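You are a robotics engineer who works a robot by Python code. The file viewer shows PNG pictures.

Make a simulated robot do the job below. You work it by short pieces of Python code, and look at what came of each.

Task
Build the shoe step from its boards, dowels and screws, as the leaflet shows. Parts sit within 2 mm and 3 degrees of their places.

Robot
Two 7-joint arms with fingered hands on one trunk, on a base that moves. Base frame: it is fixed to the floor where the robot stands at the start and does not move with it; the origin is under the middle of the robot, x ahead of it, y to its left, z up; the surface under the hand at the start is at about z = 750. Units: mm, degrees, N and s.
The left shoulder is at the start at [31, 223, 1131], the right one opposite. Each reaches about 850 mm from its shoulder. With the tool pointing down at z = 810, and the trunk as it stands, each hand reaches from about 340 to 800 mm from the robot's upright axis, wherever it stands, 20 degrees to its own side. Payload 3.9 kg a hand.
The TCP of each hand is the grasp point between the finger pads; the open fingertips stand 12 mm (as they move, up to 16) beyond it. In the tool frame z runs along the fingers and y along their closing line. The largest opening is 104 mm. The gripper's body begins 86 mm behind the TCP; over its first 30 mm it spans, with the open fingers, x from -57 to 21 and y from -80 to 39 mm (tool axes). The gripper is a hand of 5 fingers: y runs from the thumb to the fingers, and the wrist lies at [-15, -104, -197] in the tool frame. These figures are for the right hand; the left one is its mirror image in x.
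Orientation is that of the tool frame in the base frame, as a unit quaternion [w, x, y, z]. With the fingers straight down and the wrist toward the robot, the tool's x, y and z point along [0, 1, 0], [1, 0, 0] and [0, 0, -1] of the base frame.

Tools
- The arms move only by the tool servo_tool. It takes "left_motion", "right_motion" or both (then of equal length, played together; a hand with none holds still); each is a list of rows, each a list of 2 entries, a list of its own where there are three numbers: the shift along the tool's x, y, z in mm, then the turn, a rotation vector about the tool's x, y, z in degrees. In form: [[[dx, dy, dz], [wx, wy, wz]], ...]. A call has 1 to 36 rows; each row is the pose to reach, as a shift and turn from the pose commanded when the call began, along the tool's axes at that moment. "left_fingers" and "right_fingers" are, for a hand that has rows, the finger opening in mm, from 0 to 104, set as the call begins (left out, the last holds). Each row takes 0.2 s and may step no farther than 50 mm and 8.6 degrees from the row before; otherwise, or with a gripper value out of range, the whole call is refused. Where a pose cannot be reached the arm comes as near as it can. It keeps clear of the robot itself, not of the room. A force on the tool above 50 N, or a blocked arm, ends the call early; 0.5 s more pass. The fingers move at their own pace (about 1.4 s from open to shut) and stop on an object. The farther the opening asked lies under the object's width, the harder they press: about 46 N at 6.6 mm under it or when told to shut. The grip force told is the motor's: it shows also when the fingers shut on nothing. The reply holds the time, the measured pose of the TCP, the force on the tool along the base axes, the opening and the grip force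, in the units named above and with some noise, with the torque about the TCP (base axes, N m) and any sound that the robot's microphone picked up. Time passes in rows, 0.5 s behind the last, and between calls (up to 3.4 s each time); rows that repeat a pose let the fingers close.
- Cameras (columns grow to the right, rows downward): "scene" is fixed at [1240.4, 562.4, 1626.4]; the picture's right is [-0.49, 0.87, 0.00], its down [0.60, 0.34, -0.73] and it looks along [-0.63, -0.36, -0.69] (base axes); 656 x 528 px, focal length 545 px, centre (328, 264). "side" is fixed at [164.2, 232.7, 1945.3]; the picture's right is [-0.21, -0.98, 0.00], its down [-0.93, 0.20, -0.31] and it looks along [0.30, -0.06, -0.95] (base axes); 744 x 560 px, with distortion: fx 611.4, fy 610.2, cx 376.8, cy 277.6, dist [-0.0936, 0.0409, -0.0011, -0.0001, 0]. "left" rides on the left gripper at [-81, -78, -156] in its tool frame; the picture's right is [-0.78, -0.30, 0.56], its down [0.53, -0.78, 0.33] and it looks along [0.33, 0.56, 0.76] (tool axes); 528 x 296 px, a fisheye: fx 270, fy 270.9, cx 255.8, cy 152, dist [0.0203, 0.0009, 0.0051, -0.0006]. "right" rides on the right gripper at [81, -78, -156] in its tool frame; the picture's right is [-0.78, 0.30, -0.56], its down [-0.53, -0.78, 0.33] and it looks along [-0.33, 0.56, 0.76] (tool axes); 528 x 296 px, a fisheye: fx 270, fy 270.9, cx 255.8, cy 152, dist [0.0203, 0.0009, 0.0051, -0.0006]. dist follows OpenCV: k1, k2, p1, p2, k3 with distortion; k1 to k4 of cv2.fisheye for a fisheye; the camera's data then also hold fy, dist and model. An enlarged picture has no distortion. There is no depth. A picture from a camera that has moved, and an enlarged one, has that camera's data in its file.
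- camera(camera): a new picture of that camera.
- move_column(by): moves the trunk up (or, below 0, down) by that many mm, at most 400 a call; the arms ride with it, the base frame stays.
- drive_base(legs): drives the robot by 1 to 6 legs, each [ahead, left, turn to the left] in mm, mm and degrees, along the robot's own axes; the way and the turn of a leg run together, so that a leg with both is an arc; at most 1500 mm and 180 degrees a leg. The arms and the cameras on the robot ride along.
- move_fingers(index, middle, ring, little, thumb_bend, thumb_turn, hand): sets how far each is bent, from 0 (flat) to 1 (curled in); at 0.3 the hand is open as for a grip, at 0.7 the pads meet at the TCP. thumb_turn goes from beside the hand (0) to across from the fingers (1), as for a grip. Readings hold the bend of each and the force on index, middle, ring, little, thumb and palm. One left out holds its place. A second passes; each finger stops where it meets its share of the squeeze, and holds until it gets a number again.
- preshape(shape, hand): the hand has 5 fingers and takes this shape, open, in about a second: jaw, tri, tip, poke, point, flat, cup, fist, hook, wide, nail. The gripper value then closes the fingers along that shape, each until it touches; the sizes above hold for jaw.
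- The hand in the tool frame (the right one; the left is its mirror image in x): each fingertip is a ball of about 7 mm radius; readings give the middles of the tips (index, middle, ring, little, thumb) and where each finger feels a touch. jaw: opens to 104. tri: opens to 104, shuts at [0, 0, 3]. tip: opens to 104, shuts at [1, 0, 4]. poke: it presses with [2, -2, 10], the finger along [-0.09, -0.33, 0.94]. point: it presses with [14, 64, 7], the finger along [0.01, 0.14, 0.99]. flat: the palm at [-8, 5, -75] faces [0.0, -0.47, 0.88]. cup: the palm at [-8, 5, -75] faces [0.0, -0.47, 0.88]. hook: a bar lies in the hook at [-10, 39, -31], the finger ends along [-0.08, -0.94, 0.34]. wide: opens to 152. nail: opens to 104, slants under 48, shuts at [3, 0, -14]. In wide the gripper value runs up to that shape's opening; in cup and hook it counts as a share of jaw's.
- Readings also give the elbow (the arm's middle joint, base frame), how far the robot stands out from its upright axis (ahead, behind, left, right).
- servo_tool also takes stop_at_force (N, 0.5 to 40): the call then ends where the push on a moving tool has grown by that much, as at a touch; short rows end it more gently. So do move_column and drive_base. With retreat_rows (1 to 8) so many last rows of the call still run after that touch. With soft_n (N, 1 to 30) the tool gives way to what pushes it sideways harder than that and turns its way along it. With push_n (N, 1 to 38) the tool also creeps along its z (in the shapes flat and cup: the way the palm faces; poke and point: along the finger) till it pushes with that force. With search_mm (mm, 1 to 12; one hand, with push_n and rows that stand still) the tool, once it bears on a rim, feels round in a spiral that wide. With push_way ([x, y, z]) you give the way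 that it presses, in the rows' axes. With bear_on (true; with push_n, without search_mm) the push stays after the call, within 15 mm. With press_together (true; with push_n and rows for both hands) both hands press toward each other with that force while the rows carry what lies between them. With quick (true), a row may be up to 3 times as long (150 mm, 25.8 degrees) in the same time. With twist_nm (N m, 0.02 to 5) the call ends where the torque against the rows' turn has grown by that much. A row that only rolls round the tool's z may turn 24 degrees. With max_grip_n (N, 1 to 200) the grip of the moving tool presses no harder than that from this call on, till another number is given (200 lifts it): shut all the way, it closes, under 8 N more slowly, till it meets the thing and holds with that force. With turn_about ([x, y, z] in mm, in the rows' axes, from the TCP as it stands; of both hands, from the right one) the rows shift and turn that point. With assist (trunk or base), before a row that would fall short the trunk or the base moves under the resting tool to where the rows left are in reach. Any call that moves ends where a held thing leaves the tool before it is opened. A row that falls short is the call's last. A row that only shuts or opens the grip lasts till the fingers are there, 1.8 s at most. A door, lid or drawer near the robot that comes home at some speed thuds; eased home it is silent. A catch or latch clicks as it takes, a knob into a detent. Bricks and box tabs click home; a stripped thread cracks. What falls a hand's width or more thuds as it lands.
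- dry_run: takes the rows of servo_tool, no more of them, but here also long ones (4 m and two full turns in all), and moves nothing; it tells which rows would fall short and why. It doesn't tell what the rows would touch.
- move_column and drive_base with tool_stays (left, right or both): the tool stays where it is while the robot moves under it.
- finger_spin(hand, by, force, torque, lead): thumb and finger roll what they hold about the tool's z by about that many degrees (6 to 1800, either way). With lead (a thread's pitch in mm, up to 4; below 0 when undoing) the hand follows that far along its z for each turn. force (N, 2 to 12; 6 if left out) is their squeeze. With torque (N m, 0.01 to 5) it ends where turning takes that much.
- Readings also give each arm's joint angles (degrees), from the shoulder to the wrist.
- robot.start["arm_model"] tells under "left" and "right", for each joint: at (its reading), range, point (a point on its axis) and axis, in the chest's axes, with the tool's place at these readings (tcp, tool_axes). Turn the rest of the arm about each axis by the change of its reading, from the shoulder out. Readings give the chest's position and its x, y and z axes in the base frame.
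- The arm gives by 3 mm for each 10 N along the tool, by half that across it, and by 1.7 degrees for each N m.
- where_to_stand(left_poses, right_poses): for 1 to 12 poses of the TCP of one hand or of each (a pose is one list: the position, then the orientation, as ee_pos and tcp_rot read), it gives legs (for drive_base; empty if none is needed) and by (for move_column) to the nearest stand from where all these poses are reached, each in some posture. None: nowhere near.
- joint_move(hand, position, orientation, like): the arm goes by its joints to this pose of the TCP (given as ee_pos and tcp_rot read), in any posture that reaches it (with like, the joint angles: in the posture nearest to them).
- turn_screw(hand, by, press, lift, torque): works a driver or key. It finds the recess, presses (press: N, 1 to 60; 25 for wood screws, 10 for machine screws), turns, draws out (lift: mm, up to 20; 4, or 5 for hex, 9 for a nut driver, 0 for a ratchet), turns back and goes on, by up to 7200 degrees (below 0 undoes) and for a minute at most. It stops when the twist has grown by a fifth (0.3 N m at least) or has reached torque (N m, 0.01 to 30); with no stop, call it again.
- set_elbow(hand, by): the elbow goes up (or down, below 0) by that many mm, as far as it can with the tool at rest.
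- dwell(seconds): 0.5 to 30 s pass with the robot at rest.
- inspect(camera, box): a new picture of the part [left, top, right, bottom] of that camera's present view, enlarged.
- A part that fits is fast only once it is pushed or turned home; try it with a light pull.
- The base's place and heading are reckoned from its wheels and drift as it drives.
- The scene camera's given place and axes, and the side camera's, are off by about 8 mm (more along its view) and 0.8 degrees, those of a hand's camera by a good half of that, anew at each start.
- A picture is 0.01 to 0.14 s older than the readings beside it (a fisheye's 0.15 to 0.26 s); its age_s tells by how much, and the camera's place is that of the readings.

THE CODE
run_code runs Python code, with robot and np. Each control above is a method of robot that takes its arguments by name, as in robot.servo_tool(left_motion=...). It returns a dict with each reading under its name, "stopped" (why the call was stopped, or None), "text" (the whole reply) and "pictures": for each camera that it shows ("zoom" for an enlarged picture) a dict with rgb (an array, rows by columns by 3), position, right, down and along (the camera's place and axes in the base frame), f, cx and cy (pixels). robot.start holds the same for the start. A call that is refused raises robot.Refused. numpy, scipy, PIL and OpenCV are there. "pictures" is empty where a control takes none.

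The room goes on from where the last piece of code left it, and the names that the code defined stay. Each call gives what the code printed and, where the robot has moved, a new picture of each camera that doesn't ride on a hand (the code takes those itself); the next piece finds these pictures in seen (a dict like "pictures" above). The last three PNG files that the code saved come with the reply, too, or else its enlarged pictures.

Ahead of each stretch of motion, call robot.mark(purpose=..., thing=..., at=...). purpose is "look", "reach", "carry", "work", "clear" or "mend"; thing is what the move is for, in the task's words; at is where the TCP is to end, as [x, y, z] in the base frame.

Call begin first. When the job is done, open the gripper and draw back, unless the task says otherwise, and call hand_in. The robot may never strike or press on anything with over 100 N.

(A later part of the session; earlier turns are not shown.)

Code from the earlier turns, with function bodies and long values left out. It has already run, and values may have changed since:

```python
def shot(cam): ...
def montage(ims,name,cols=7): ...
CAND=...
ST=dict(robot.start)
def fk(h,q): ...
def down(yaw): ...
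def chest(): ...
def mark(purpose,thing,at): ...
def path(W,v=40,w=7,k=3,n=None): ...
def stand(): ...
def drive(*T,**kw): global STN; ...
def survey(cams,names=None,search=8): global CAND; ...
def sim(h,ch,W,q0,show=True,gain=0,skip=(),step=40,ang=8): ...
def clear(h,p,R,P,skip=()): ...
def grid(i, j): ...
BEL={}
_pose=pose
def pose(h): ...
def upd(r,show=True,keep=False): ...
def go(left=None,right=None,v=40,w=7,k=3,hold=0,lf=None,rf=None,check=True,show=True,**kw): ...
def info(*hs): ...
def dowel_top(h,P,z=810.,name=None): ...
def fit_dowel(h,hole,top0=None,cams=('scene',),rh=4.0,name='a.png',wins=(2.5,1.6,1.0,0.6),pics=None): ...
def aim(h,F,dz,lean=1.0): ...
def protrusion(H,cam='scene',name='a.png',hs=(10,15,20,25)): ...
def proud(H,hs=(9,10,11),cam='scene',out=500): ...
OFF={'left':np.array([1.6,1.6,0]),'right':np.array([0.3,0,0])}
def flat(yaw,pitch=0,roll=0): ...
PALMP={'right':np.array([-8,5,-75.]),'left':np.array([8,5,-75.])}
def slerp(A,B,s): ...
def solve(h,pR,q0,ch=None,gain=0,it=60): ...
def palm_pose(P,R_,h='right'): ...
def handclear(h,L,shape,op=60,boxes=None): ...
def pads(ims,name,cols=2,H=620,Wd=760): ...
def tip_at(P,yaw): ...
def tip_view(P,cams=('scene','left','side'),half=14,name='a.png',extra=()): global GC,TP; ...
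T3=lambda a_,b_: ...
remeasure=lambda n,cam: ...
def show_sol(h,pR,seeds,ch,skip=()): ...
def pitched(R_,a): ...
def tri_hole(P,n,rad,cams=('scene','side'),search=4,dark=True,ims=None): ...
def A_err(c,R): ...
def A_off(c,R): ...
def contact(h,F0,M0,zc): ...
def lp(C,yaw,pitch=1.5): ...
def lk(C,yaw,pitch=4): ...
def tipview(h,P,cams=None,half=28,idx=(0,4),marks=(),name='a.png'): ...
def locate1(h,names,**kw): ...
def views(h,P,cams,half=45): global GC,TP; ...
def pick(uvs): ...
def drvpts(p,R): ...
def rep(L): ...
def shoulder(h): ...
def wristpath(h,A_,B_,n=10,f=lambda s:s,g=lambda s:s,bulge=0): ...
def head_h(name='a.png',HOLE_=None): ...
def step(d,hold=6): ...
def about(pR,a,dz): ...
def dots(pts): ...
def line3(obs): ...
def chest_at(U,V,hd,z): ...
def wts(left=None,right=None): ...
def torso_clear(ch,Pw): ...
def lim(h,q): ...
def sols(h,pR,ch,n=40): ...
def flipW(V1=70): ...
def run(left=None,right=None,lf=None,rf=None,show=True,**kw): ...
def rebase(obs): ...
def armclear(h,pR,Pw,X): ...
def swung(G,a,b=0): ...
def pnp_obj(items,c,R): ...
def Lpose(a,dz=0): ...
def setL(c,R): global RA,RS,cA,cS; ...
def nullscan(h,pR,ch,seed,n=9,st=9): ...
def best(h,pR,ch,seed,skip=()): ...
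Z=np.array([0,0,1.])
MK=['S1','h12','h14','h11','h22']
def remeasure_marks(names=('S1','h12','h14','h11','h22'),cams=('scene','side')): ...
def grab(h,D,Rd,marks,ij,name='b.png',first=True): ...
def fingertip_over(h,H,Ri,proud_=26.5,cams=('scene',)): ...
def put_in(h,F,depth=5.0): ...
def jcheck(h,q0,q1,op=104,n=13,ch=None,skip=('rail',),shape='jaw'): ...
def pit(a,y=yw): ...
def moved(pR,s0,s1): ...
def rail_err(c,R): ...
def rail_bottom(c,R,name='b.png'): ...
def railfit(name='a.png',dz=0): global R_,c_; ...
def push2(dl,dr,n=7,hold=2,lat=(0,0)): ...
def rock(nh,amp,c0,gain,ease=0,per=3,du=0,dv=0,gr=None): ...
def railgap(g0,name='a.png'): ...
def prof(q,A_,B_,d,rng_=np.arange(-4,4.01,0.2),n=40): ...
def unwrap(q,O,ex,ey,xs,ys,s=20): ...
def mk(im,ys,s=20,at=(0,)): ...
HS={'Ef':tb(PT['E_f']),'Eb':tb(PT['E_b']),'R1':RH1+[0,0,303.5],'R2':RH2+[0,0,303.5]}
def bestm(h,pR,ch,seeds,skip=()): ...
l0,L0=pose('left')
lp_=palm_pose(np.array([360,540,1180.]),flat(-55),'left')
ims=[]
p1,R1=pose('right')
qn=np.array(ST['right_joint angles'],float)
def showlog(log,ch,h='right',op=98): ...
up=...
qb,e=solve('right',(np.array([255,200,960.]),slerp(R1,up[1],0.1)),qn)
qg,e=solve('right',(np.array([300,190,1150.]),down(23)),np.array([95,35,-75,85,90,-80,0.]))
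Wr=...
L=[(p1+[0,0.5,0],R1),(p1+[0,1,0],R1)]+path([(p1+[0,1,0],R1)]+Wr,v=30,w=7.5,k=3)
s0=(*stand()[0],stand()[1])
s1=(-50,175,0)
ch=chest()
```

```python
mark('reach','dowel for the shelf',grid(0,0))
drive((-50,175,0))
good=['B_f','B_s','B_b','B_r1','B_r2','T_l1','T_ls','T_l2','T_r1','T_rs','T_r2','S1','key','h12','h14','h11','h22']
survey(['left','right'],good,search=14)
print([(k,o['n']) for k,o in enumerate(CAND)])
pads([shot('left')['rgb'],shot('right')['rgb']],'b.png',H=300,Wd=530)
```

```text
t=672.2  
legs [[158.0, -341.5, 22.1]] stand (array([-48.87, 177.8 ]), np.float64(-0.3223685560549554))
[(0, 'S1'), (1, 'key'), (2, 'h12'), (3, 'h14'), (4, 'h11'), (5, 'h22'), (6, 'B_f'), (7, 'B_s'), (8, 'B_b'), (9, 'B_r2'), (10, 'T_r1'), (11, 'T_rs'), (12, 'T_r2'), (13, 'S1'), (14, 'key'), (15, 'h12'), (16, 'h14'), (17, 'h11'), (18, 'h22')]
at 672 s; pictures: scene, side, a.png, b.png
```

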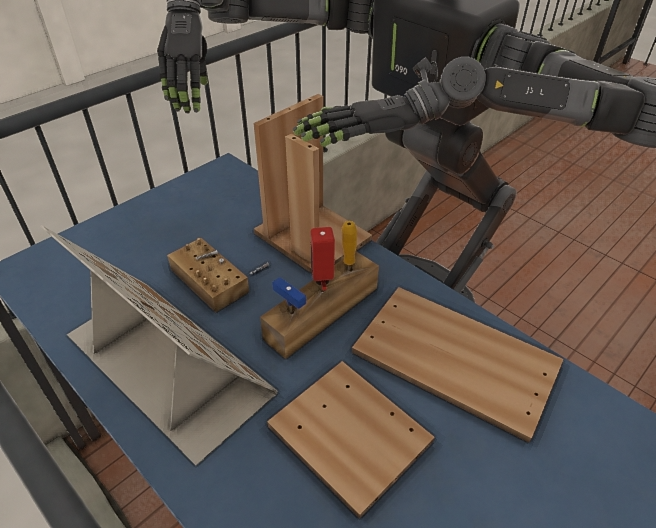

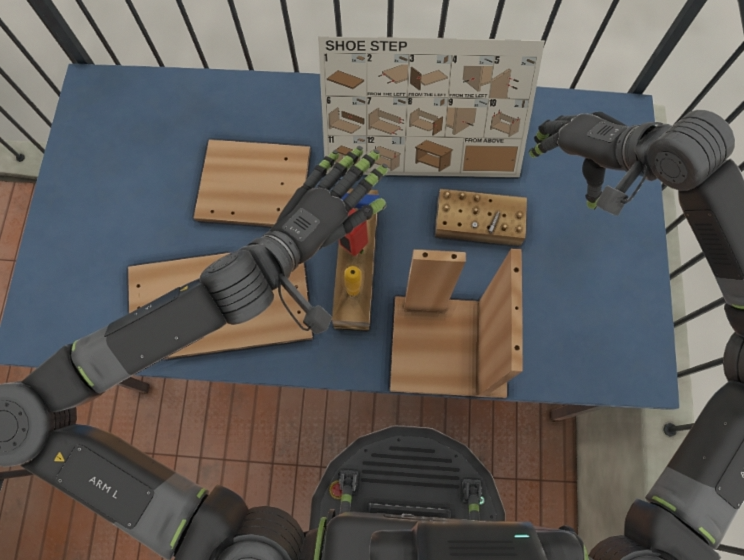

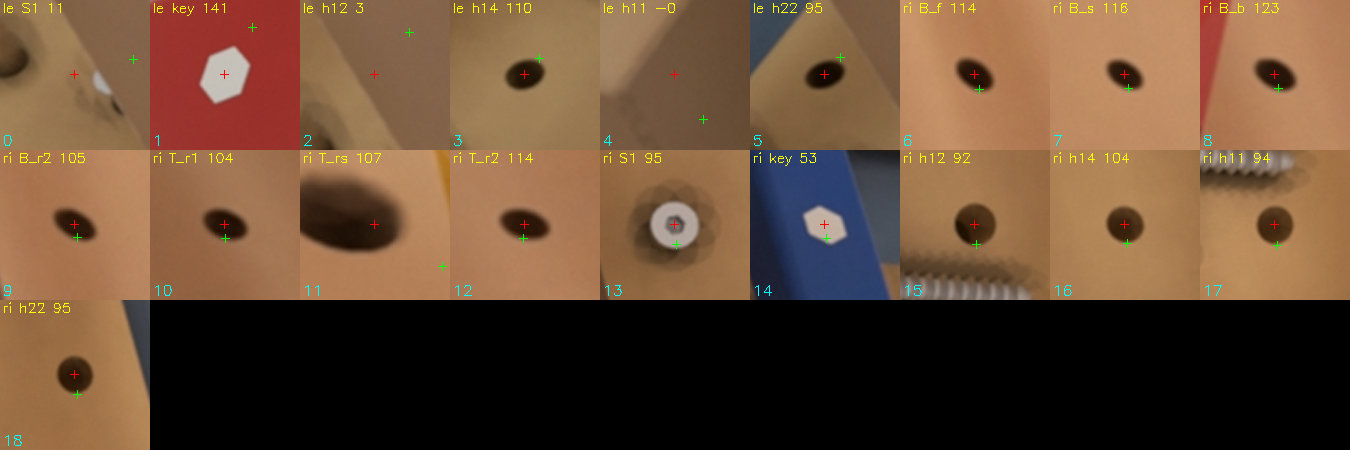

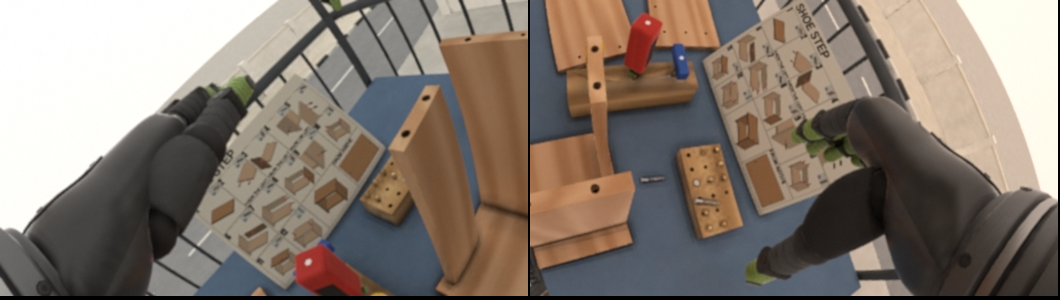

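```python
rebase([CAND[i] for i in(3,5,6,7,8,9,10,12,13,14,15,16,17,18)])
def tops(names=None):
    ims=[]
    for n in names or HS:
        P=HS[n]; X,res,o=tri_hole(P,Z,4,ims=ims); print(n,X.round(2),res,(X-P).round(2),[x.round(1).tolist() for x in o])
        if max(res)<0.4 and abs(X[2]-1069.4)<0.6: HS[n]=np.r_[np.mean(o,0)[:2],1069.45]
    montage(ims,'a.png',8)
tops(); remeasure_marks()
ch=chest(); qn=np.array(ST['right_joint angles'],float); Rd=down(45); D=grid(0,0); D[2]=810
W=[pose('right'),(D+[-15,-10,200],Rd),(D+[0,0,60],Rd),(D+[0,0,22],Rd),(D,Rd)]
q_,log=sim('right',ch,W,qn)
```

```text
base [-2.01 -3.63 -0.08  0.9 ] res [0.16 0.24 0.08 0.05 0.12 0.07 0.04 0.17 0.03 0.28 0.16 0.09 0.11 0.16] stand (array([-49.92, 174.46]), np.float64(-0.401647487061438))
Ef [ 275.03   71.33 1069.39] [0.13, 0.13] [0.46 0.55 0.03] [[275.0, 71.4, 1069.4], [275.1, 71.2, 1069.4]]
Eb [ 395.02   71.86 1069.56] [0.13, 0.13] [ 0.47 -1.15  0.06] [[394.9, 71.9, 1069.5], [395.1, 71.7, 1069.5]]
R1 [ 410.46  167.06 1069.35] [0.09, 0.09] [ 1.66 -1.12 -0.05] [[410.5, 167.2, 1069.4], [410.5, 167.0, 1069.4]]
R2 [ 410.23  210.97 1069.34] [0.04, 0.04] [ 2.23 -1.18 -0.06] [[410.3, 211.1, 1069.4], [410.2, 210.9, 1069.4]]
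{'S1': [-0.0, -0.0], 'h12': [-0.0, 0.0], 'h14': [0.0, -0.0], 'h11': [-0.1, 0.1], 'h22': [-0.0, -0.0]}
  [ 559.   -3. 1010.] [ 85  38 -68  75  86 -68 -11] err 0.0 elbow [ 243. -238. 1135.] clear (97, 'cam', 'shelf')
  [574.   7. 870.] [ 73  33 -72  68  82 -54 -17] err 0.0 elbow [ 242. -217. 1073.] clear (44, 'cam', 'shelf')
  [574.   7. 832.] [ 69  32 -72  65  82 -51 -20] err 0.0 elbow [ 240. -211. 1057.] clear (44, 'cam', 'shelf')
  [574.   7. 810.] [ 68  31 -72  62  82 -49 -22] err 0.0 elbow [ 239. -205. 1047.] clear (31, 'hand', 'block')
at 672 s; pictures: a.png
```

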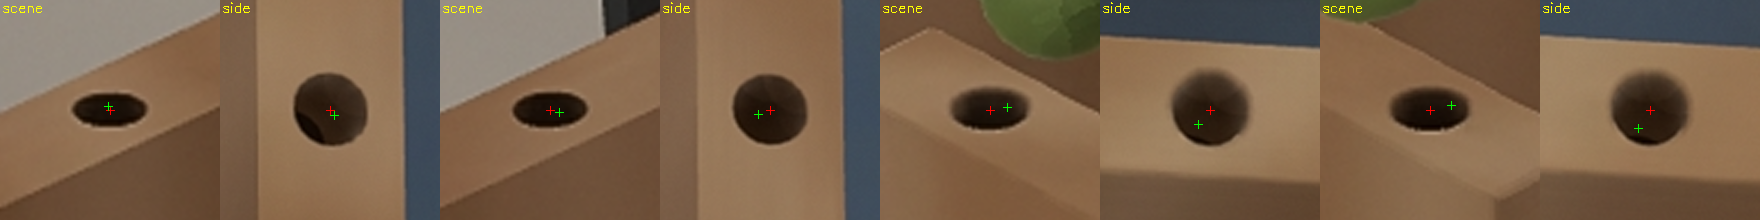

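```python
upd(robot.preshape(shape='tip',hand='right'))
def hover(h,ij,Rd,via=(),**kw):
    D=grid(*ij); D[2]=810; mark('reach','dowel',D)
    go(**{h:list(via)+[(D+[0,0,60],Rd),(D+[0,0,22]-Rd@OFF[h],Rd)]},**{'v':40,**kw},**{'lf' if h=='left' else 'rf':17})
    locate1(h,MK,save_as='a.png'); return dowel_top(h,D,name='b.png')
D=hover('right',(0,0),Rd,[(D+[-15,-10,200],Rd)])
print(ST['right_fingertips'])
```

```text
t=673.1  
t=676.0  
right p [574.7   5.9 832. ] read-p [ 2.7 -0.6 -0.1] dR [0.  0.1 0.1] F [-0.  -0.2  0.4] M [-0.05  0.04  0.02] gap 16.6 grip 0.1 ff [0.1, 0.0, 0.1, 0.0, 0.0, 0.1] q [69, 32, -71, 63, 82, -51, -21] elb [ 239. -207. 1057.]
too few sightings
pnp right off the reading [ 1.14 -1.12  0.03 -0.   -0.   -0.01] res [0.01]
dowel top [574.44   8.21 810.  ] off grid [0.3 1.7] score 6.3
[[0.3, 14.9, 4.1], [-8.6, -3.4, -47.3], [-25.0, -6.8, -54.7], [-37.2, -7.7, -60.8], [0.1, -15.3, 2.9]]
at 676 s; pictures: scene, side, a.png, b.png
```

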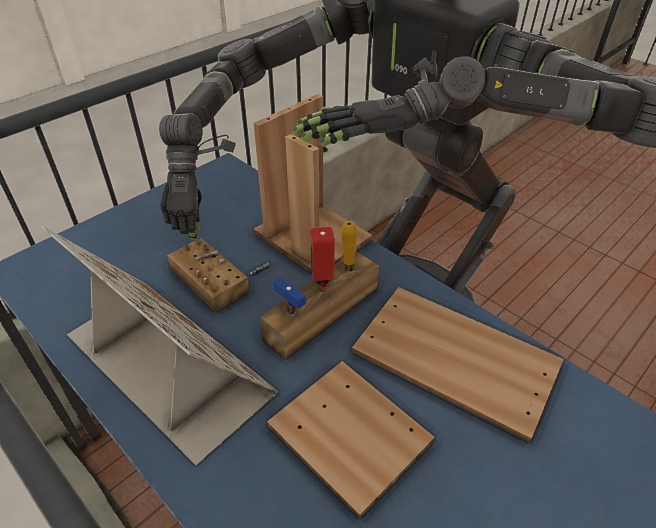

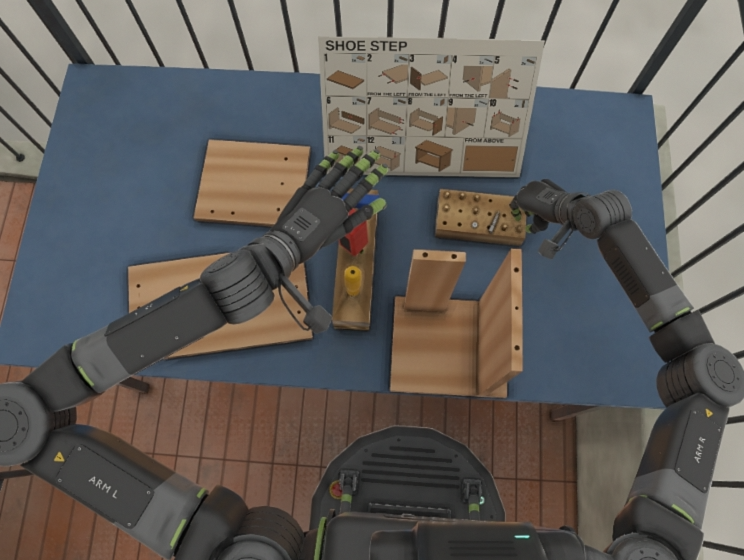

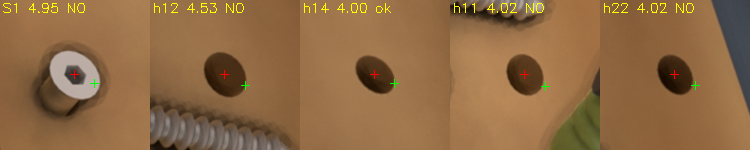

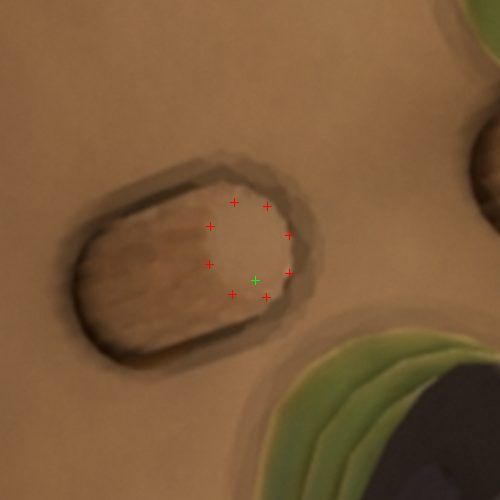

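```python
BEL.pop('right',None); locate1('right',MK,save_as='a.png',search=5); D=grid(0,0); D[2]=810; D=dowel_top('right',D,name='c.png')
p,R=grab('right',D,Rd,MK,(0,0))
```

```text
pnp right off the reading [-0.46 -2.67  2.02  0.05  0.01 -0.03] res [0.1  0.05 0.11 0.15 0.07]
right at [576.97   2.71 833.92]
dowel top [574.04   6.81 810.  ] off grid [-0.1  0.3] score 5.7
pnp right off the reading [ 0.76 -2.72  0.99  0.05 -0.01 -0.04] res [0.02 0.06 0.12 0.09]
right at [574.37   5.7  808.79]
dowel top [574.24   6.91 810.  ] off grid [0.2 0.1] score 3.4
dowel in hand axes [ 0.88  0.66 -1.21]
t=678.9  {'left_mean force': [-0.12, -0.12, 0.07], 'right_mean force': [0.07, -0.13, 2.7], 'right_touch': [[0.6, 6.5, 6.7], None, None, None, [-1.0, -3.1, 4.0]]}
right p [574.4   5.7 808.8] read-p [-0.6  3.3 -0.6] dR [ 0.2 -0.   0. ] F [0.1 0.  3.6] M [ 0.04 -0.04 -0.01] gap 0.7 grip 5.4 ff [8.9, 0.0, 0.0, 0.0, 6.1, 0.0] q [67, 31, -71, 62, 81, -49, -22] elb [ 237. -203. 1045.]
[[1.7, 8.5, 5.2], [-0.1, -8.8, 2.7]] [[0.6, 6.5, 6.7], None, None, None, [-1.0, -3.1, 4.0]]
at 679 s; pictures: scene, side, a.png, c.png, b.png
```

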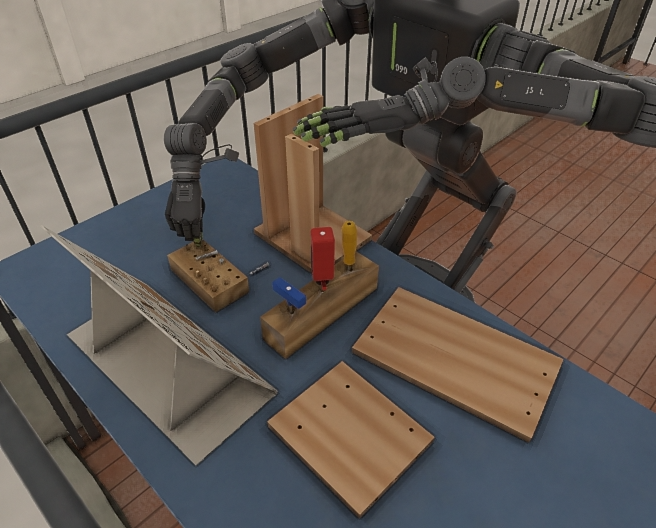

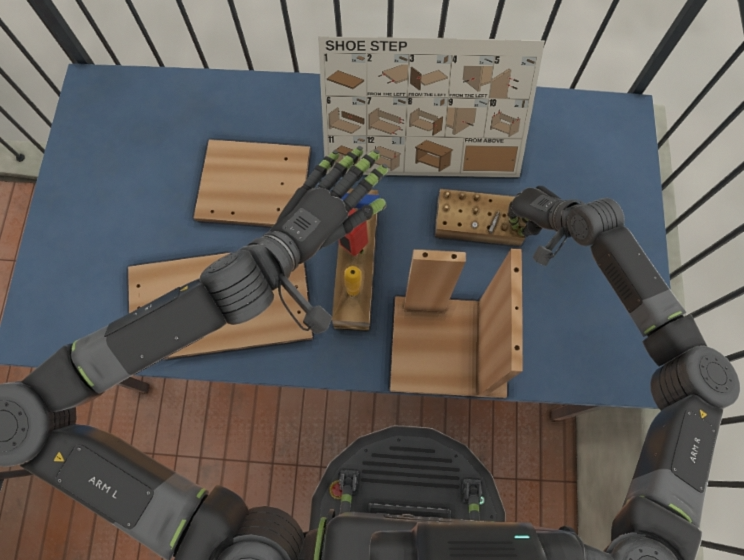

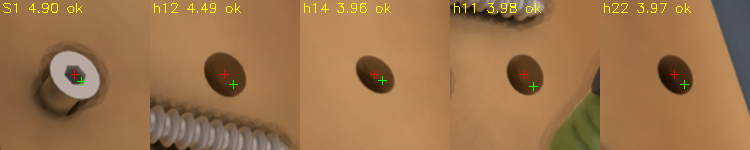

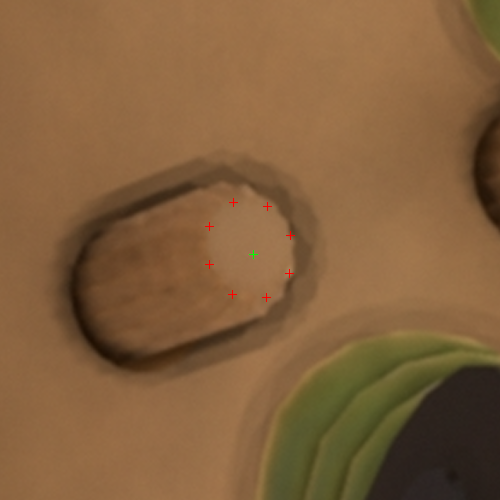

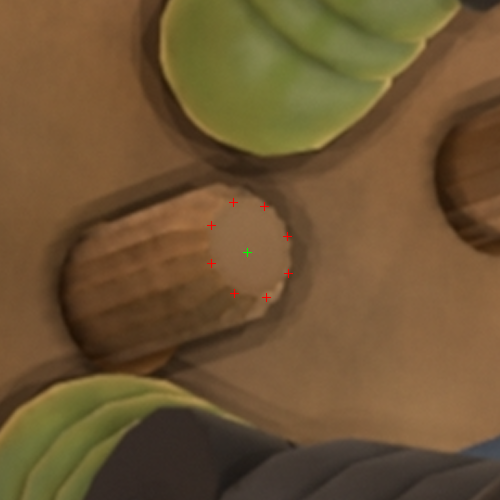

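```python
def carry_top(H,yaw,sim_only=False):
    p,R=pose('right'); Ri=down(yaw)
    W=[(p+[0,0,24],R),(np.r_[p[0]-5,p[1]-5,980],R),(np.r_[p[0]-45,(p[1]*3+H[1])/4-10,1090],slerp(R,Ri,0.2)),(np.r_[(p[0]+H[0]*1.4)/2.4,(p[1]+2*H[1])/3,1135],slerp(R,Ri,0.6)),(H+[10,0,58],Ri),(H+[0,0,38],Ri)]
    q_,log=sim('right',chest(),[(p,R)]+W,np.array(ST['right_joint angles'],float),show=sim_only)
    print('min clear',min(l[5] for l in log[3:]),'lim',min(lim('right',l[2]) for l in log),'err',round(max(l[6] for l in log),1),'torso',min(torso_clear(chest(),l[3]) for l in log))
    if sim_only: return
    mark('carry','dowel',H+[0,0,24])
    L=[(p+[0,0,z_],R) for z_ in(4,10,18,28)]+path([(p+[0,0,28],R)]+W[1:],v=40,w=7,k=3)
    r=run(right=L); print(np.array(ST['right_fingertips'])[[0,4]].tolist(),ST.get('right_touch'))
carry_top(HS['Ef'],70,True)
```

```text
[574.   6. 833.] [ 69  32 -71  64  81 -52 -21] err 0.0 elbow [ 239. -208. 1055.] clear (45, 'cam', 'shelf')
  [569.   1. 980.] [ 82  35 -68  72  84 -66 -13] err 0.0 elbow [ 246. -227. 1120.] clear (45, 'cam', 'shelf')
  [ 529.   12. 1090.] [ 91  37 -65  78  90 -77 -11] err 0.0 elbow [ 245. -235. 1168.] clear (100, 'cam', 'shelf')
  [ 400.   49. 1135.] [ 94  44 -60 104  98 -83   1] err 0.0 elbow [ 218. -269. 1181.] clear (97, 'hand', 'shelf')
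  [ 285.   71. 1127.] [ 93  49 -56 124 105 -81   9] err 0.0 elbow [ 198. -289. 1179.] clear (96, 'hand', 'shelf')
  [ 275.   71. 1107.] [ 91  51 -57 128 103 -79  10] err 0.0 elbow [ 191. -296. 1170.] clear (76, 'hand', 'shelf')
min clear (53, 'cam', 'shelf') lim 16 err 0.0 torso 146
at 679 s; pictures: none, as the robot has not moved
```

```python
H=HS['Ef']; carry_top(H,70)
F=fit_dowel('right',H,cams=('scene','side'))
```

```text
min clear (53, 'cam', 'shelf') lim 16 err 0.0 torso 146
t=683.7  {'right_touch': [[0.0, 5.2, 3.9], None, None, None, [-0.1, -2.9, 3.9]]}
right p [ 271.2   72.9 1105.1] read-p [0. 0. 0.] dR [0. 0. 0.] F [-0.1 -0.   0.7] M [0.01 0.04 0.01] gap 0.9 grip 3.2 ff [3.9, 0.0, 0.0, 0.1, 3.9, 0.1] q [92, 51, -58, 129, 103, -78, 11] elb [ 194. -299. 1170.]
[[1.2, 10.0, 3.8], [1.2, -9.2, 3.4]] [[0.0, 5.2, 3.9], None, None, None, [-0.1, -2.9, 3.9]]
dowel end to hole [ 2.35 -1.63 -8.65] lean [-0.6 -0.4] top in hand [-0.4  0.7 -2.7] hand off [ 1.1 -0.1  0.3] hole [ 274.9   71.5 1069.4] n [(37, 18), (38, 33), (14, 0)]
at 684 s; pictures: scene, side, a.png
```

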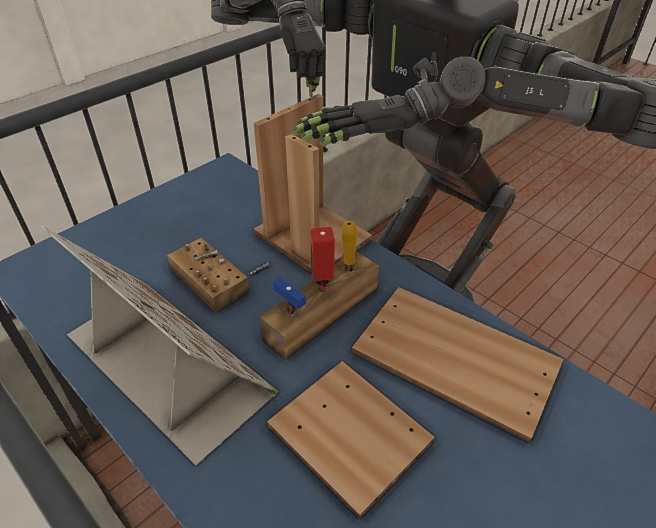

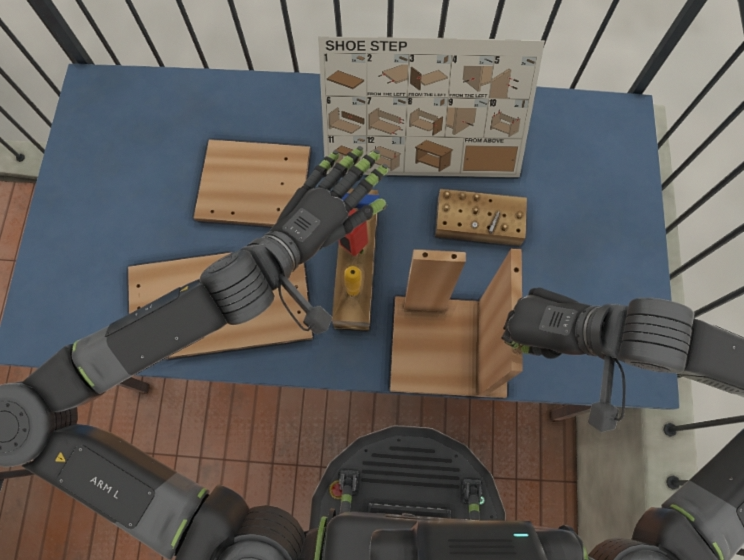

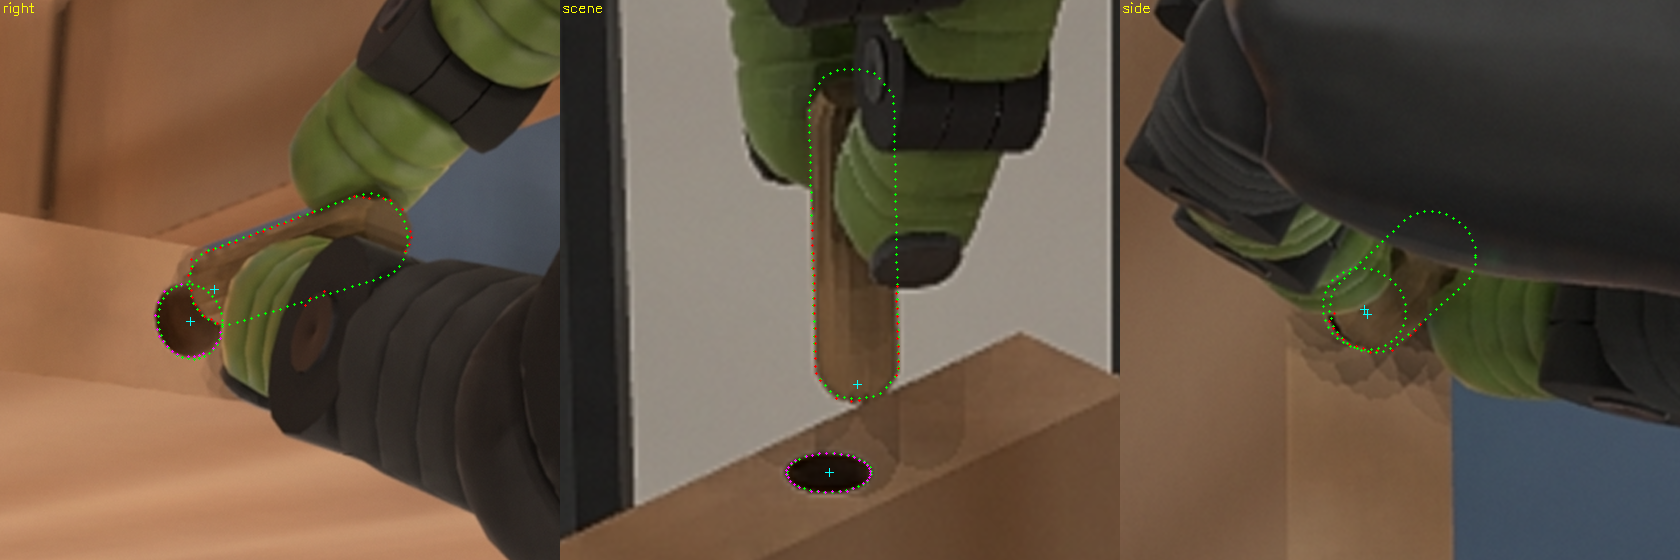

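```python
go(right=[aim('right',F,2.5,lean=0.6)],v=5,k=1,hold=1,show=False)
F=fit_dowel('right',H,top0=_pose('right')[0]+_pose('right')[1]@[-0.4,0.7,-2.5],cams=('scene','side'))
```

```text
dowel end to hole [-0.84 -0.74 -1.52] lean [-0.8 -0.9] top in hand [ 0.2  1.9 -2.1] hand off [ 2.  -0.6 -0.7] hole [ 275.    71.4 1069.4] n [(39, 18), (47, 21), (9, 5)]
at 685 s; pictures: scene, side, a.png
```

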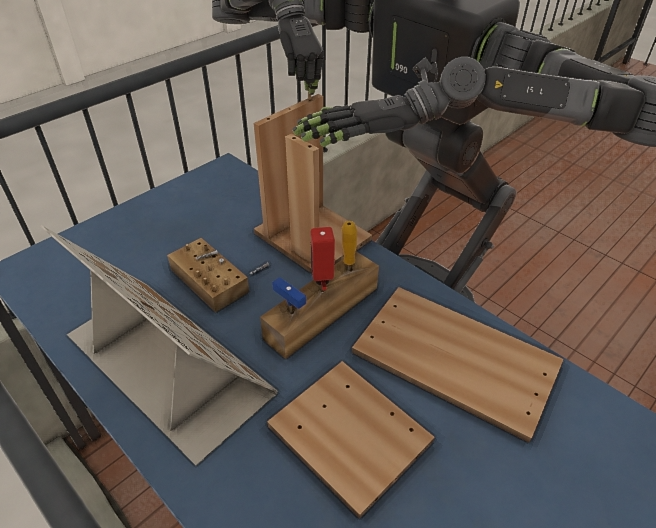

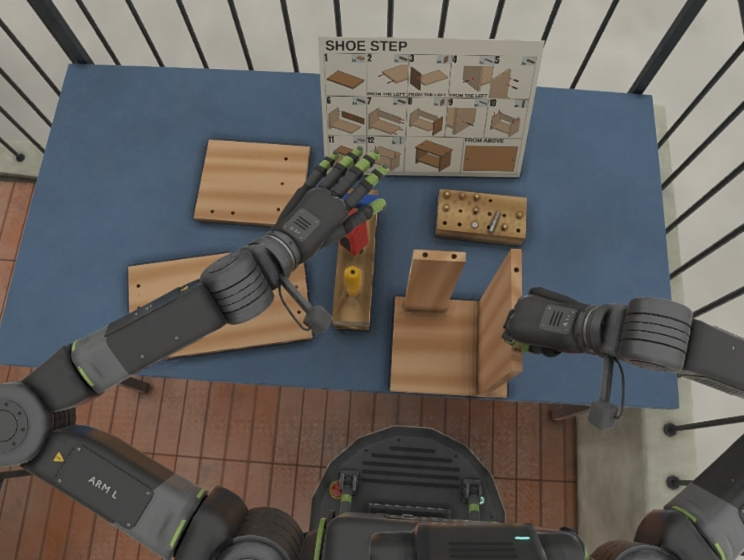

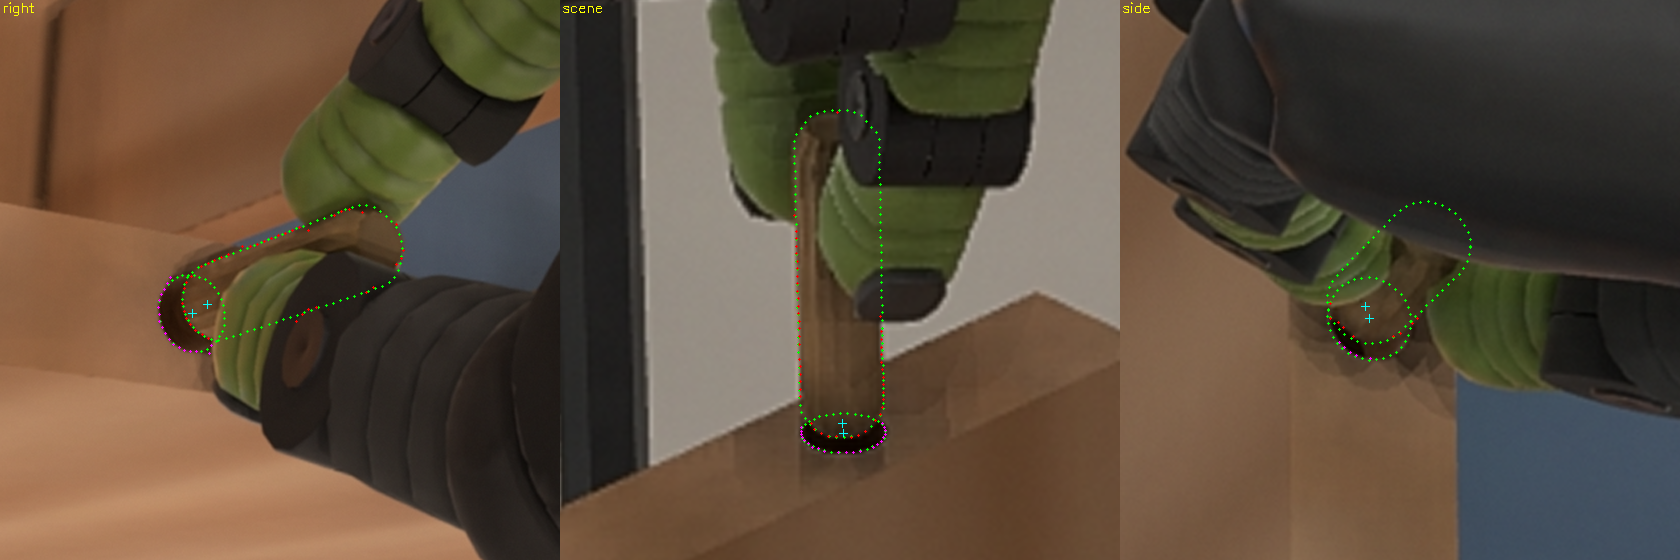

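```python
ins=put_in('right',F); info('right')
protrusion(H,hs=(20,25,27,30))
```

```text
went in by 5.5 [[0.7, 8.8, 4.4], [1.2, -9.2, 3.4]] [[0.5, 3.9, 3.3], None, None, None, [-1.2, -3.0, 2.7]] True
right p [ 272.6   70.9 1092.5] read-p [0. 0. 0.] dR [ 0. -0. -0.] F [-1.8  0.8 -1.3] M [ 0.   -0.01  0.01] gap 2.3 grip 3.1 ff [3.9, 0.1, 0.0, 0.0, 4.0, 0.0] q [90, 53, -59, 130, 101, -76, 10] elb [ 184. -299. 1168.]
at 686 s; pictures: scene, side, a.png
```

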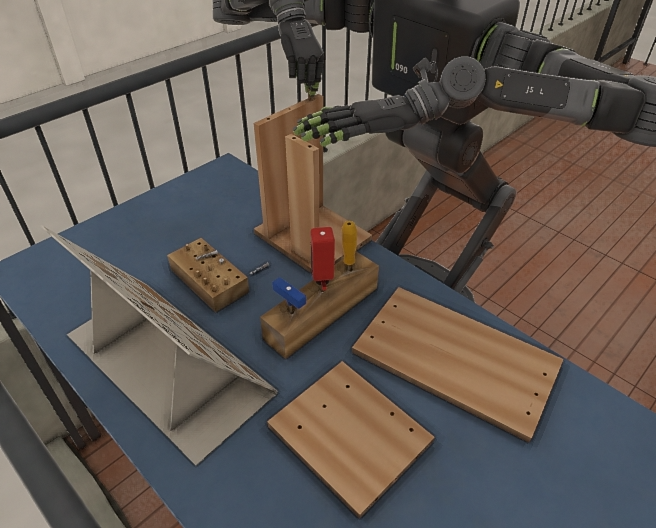

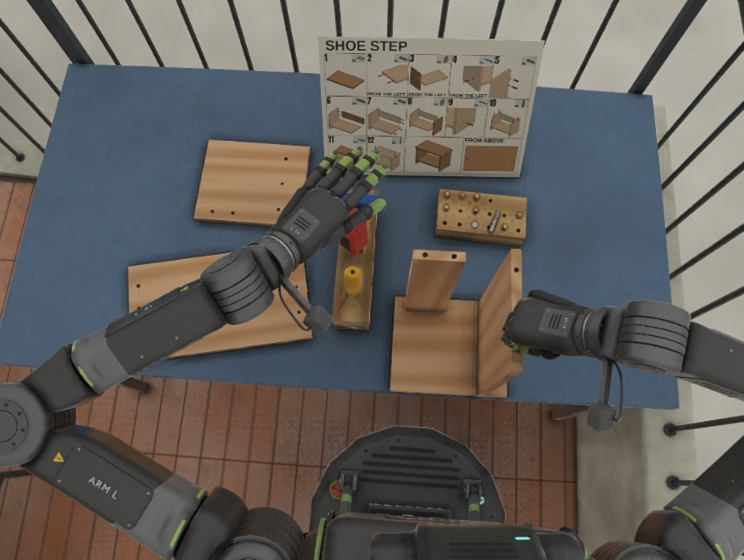

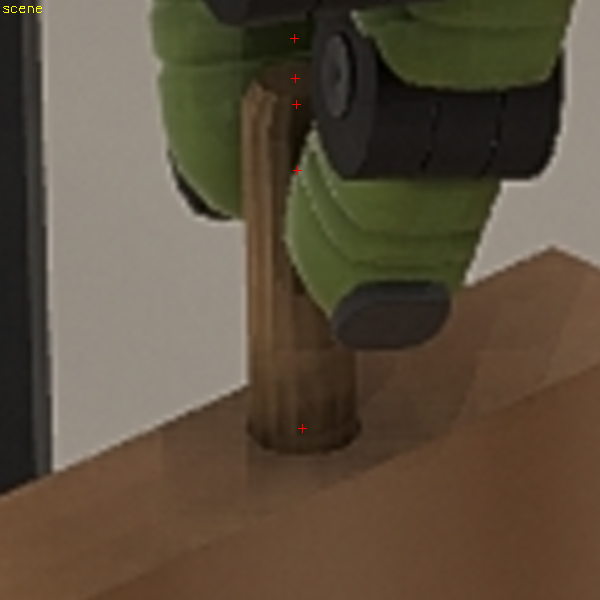

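```python
def leave_and_next(ij,left=None,Rd=down(45),lvia=()):
    p,R=pose('right'); D=grid(*ij); D[2]=810
    mark('clear','dowel',p+[0,0,30])
    run(right=[(p+[0,0,0.01],R),(p+[0,0,3],R),(p+[0,0,14],R),(p+[0,0,26],R)],rf=18,show=False)
    mark('reach','dowel',D)
    W=[(np.r_[(p[0]*2+D[0])/3,(p[1]+D[1])/2-15,1140],slerp(R,Rd,0.4)),(np.r_[D[0]-40,D[1]-8,1090],slerp(R,Rd,0.85)),(np.r_[D[0]-3,D[1]-3,980],Rd),(D+[0,0,60],Rd),(D+[0,0,22]-Rd@OFF['right'],Rd)]
    go(right=W,left=(list(lvia)+[left]) if left else None,v=42,rf=17)
    BEL.pop('right',None); locate1('right',MK,save_as='c.png',search=5); return dowel_top('right',D,name='b.png')
Rl=flat(-70); ovl=palm_pose(H+[0,0,27+10],Rl,'left')
q_,log=sim('left',chest(),[pose('left'),(ovl[0]+[20,30,50],Rl),ovl],np.array(ST['left_joint angles'],float)); print(min(torso_clear(chest(),l[3]) for l in log))
```

```text
[ 298.   70. 1088.] [106  32 -94 128  54 -32  54] err 0.0 elbow [ 257.  551. 1231.] clear (55, 'hand', 'shelf')
  [ 278.   40. 1038.] [ 95  26 -93 129  38 -39  61] err 0.0 elbow [ 280.  517. 1178.] clear (2, 'hand', 'shelf')
112
at 686 s; pictures: none, as the robot has not moved
```

```python
D=leave_and_next((1,0),left=ovl,lvia=[(ovl[0]+[30,50,55],Rl)])
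tipview('left',H+[0,0,25],cams=('left','scene','side'),half=70,marks=[H,H+[0,0,27],pose('left')[0]+pose('left')[1]@PALMP['left']])
```

```text
t=692.8  
left p [ 278.1   39.5 1037.9] read-p [ 1.  -0.1 -1. ] dR [0.3 0.1 0.2] F [-1.  -0.1  0.4] M [-0.03  0.    0.02] gap 96.2 grip 0.0 ff [0.1, 0.0, 0.0, 0.1, 0.1, 0.0] q [94, 26, -92, 129, 38, -40, 60] elb [ 285.  518. 1172.]
right p [605.    4.6 832. ] read-p [ 2.5  3.  -1.5] dR [0.1 0.2 0.3] F [-0.1 -0.  -0.6] M [-0.01 -0.01  0.01] gap 14.6 grip 0.2 ff [0.0, 0.1, 0.0, 0.0, 0.0, 0.1] q [70, 25, -69, 50, 85, -53, -30] elb [ 260. -171. 1058.]
pnp right off the reading [ 0.6  -3.56  0.55  0.05  0.02 -0.05] res [0.08 0.06 0.09 0.1  0.06]
right at [608.11   4.1  831.05]
dowel top [604.59   5.38 810.  ] off grid [0.2 0.2] score 3.4
at 693 s; pictures: scene, side, c.png, b.png, a.png
```

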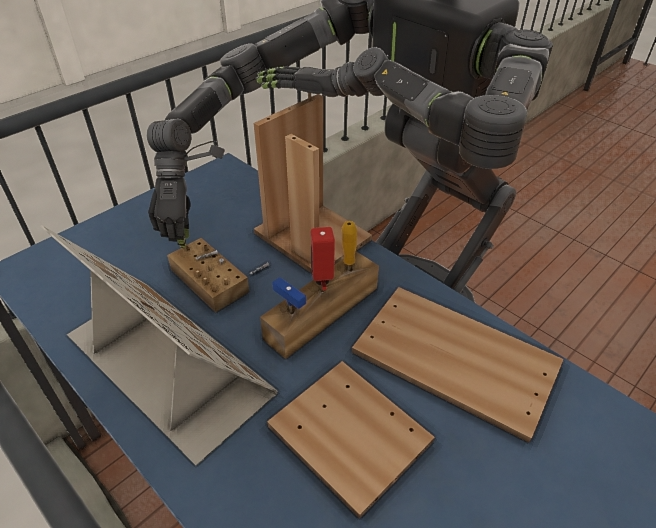

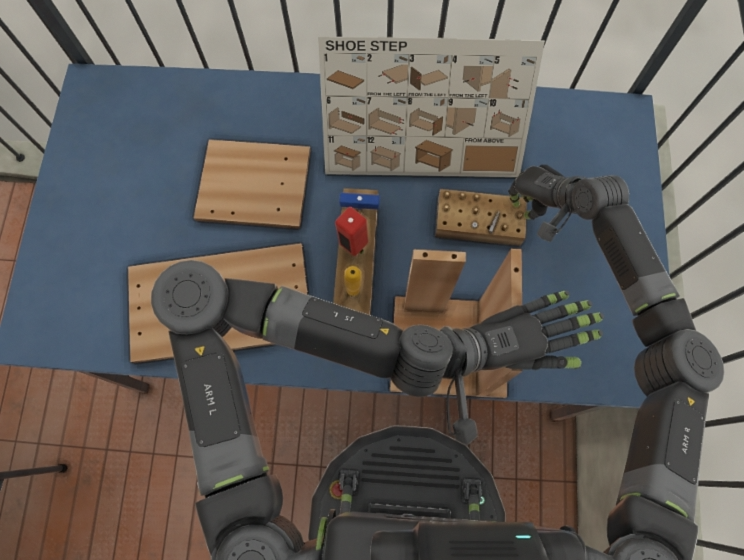

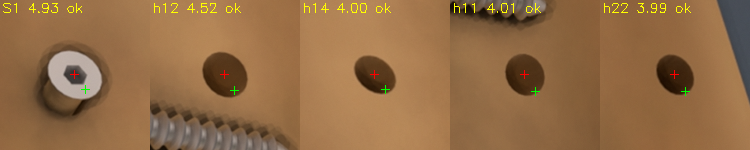

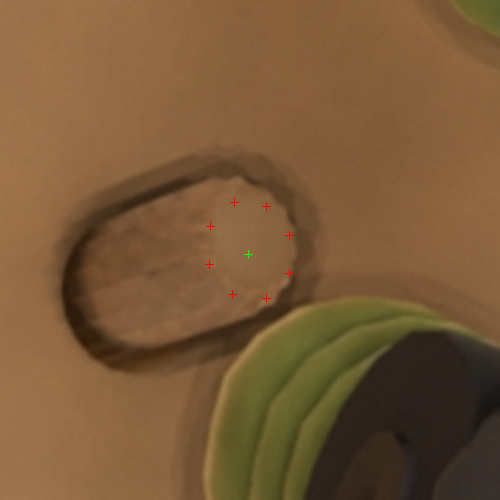

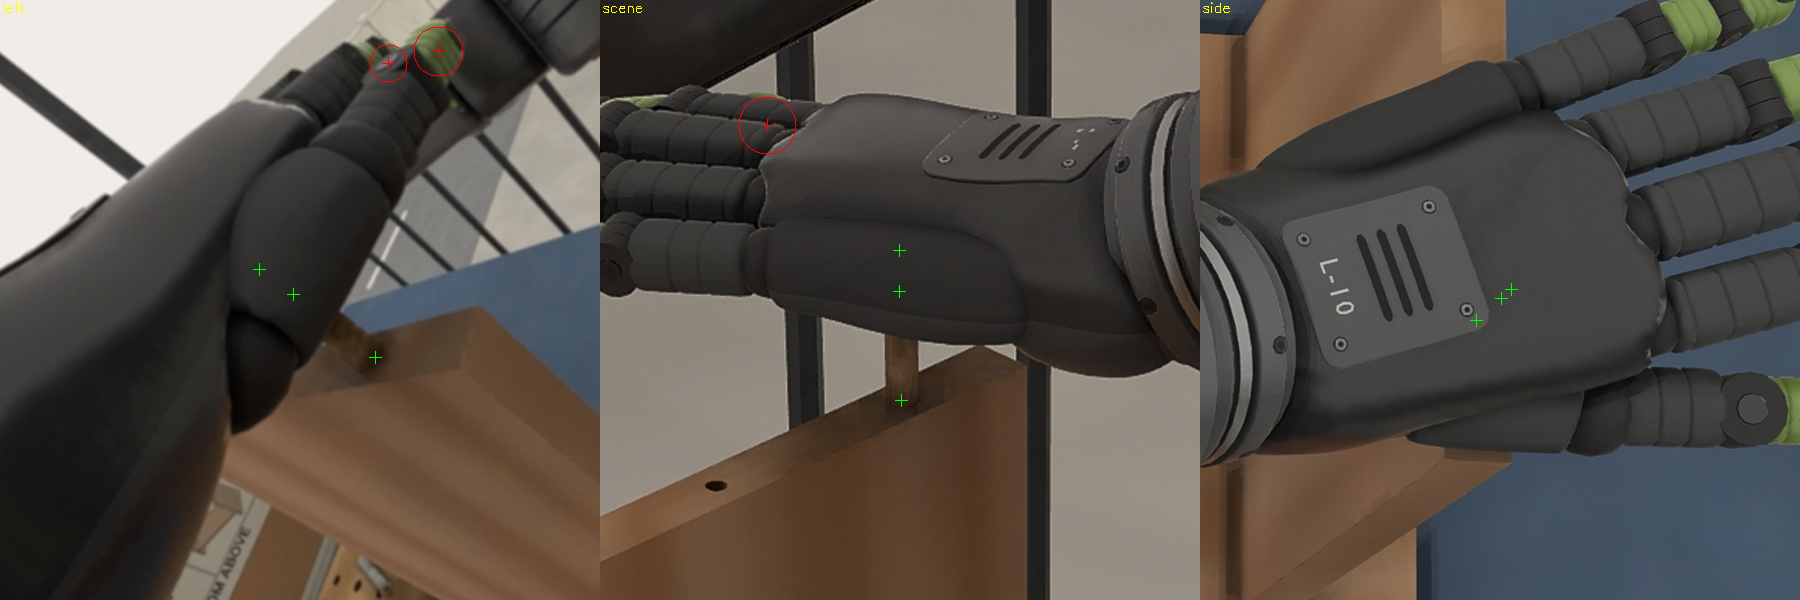

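```python
def palm_press(H,shift=(0,0),F_=40,extra=28):
    p,R=pose('left'); c=np.r_[shift,0]; zt=H[2]+10-76
    mark('work','dowel',np.r_[p[:2]+shift,zt])
    r=go(left=[(np.r_[p[:2]+shift,min(p[2]-1,zt+23)],R),(np.r_[p[:2]+shift,zt-extra],R)],v=4,k=1,stop_at_force=F_)
    print('TCP above seated guess %.1f'%(_pose('left')[0][2]-zt),ST.get('left_touch')); return r
palm_press(H,(-7,1.7))
tipview('left',H+[0,0,10],cams=('left','scene'),half=40,marks=[H,H+[0,0,10]])
```

```text
t=696.3 STOPPED: stopped in row 15 (left hand): the force on the tool changed by as much as was asked; the commanded pose now lies on the row's line, as far along as the tool got {'stopped in row 15 (left hand)': "the force on the tool changed by as much as was asked; the commanded pose now lies on the row's line, as far along as the tool got"}
left p [ 265.7   39.6 1008.5] read-p [ 1.  -0.1 -1. ] dR [0.3 0.1 0.2] F [ 0.2 -3.1  4.9] M [ 0.39  0.02 -0.02] gap 96.2 grip 0.0 ff [0.0, 0.0, 0.0, 0.1, 1.1, 6.2] q [90, 24, -94, 130, 34, -43, 60] elb [ 283.  506. 1156.]
TCP above seated guess 4.0 [None, None, None, None, [-14.0, -6.5, -73.7]]
at 696 s; pictures: scene, side, a.png
```

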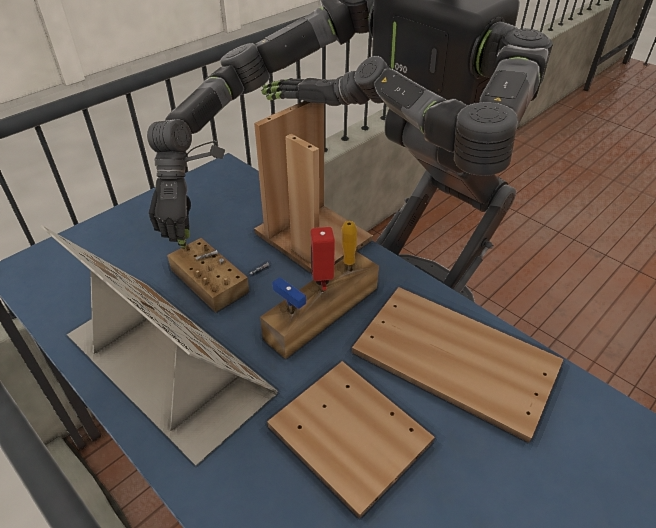

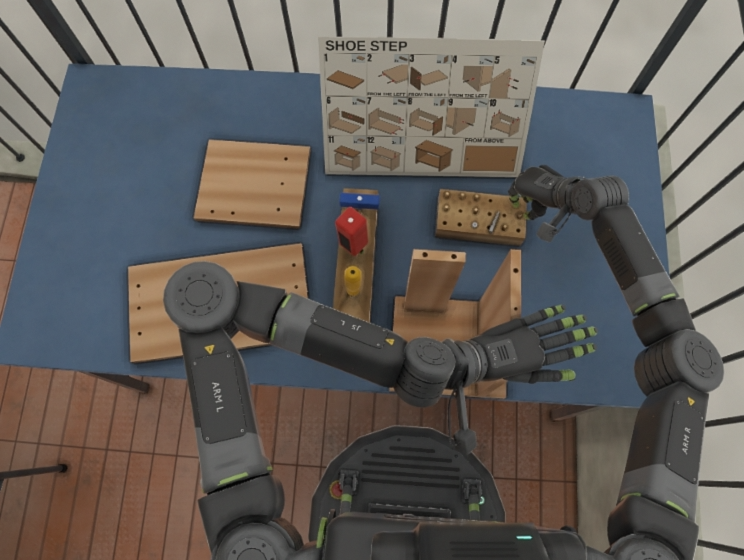

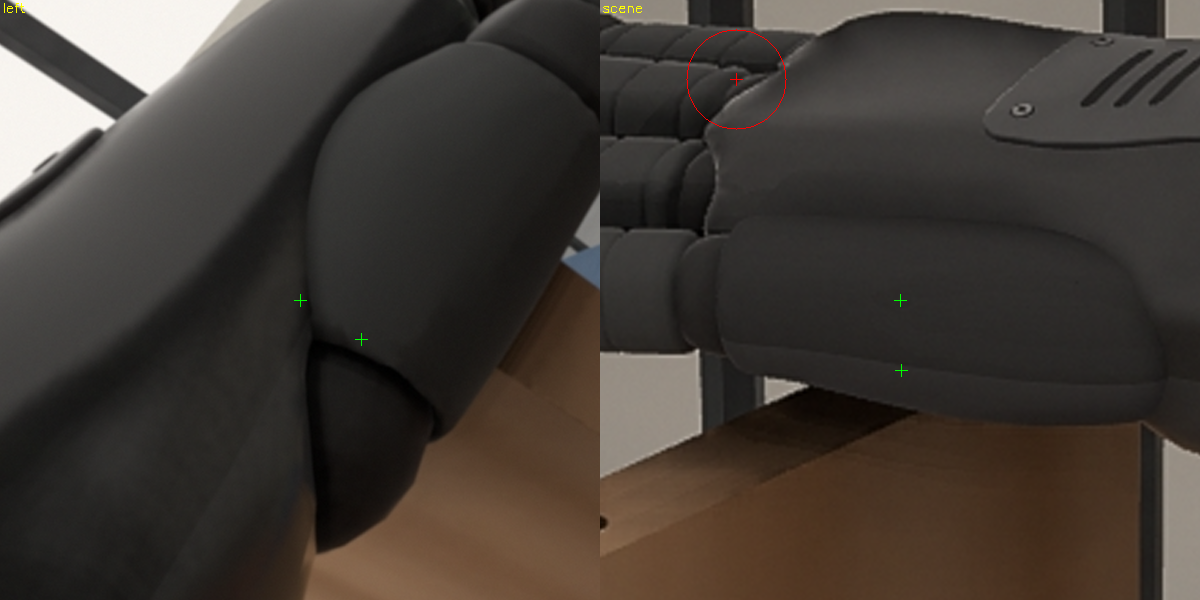

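```python
p,R=pose('left'); mark('clear','dowel',p+[0,30,55])
go(left=[(p+[0,0,25],R),(p+[0,25,55],R)],v=25,k=2)
tops(['Eb','R1','R2'])
dH=HS['Eb']-np.array([395.0,71.8,1069.45]); print(dH)
montage([proud(H,hs=(10,12,14)),proud(H+[*dH[:2],0],hs=(10,12,14))],'b.png',2)
```

```text
t=697.6  
left p [ 265.7   64.6 1063.5] read-p [ 2.   1.8 -1.1] dR [-0.7  0.2  0.1] F [0.6 0.3 1. ] M [-0.01 -0.01  0.  ] gap 96.2 grip 0.0 ff [0.1, 0.1, 0.0, 0.1, 0.0, 0.0] q [99, 30, -91, 133, 46, -41, 58] elb [ 269.  540. 1203.]
Eb [ 393.87   72.38 1069.61] [0.12, 0.12] [-1.16  0.53  0.16] [[393.7, 72.3, 1069.4], [394.0, 72.2, 1069.4]]
R1 [ 410.38  167.3  1069.37] [0.08, 0.08] [-0.12  0.19 -0.08] [[410.4, 167.5, 1069.4], [410.4, 167.2, 1069.4]]
R2 [ 410.46  211.14 1069.37] [0.08, 0.08] [ 0.21  0.12 -0.08] [[410.5, 211.3, 1069.4], [410.5, 211.1, 1069.4]]
[-1.16  0.47  0.  ]
at 698 s; pictures: scene, side, a.png, b.png
```

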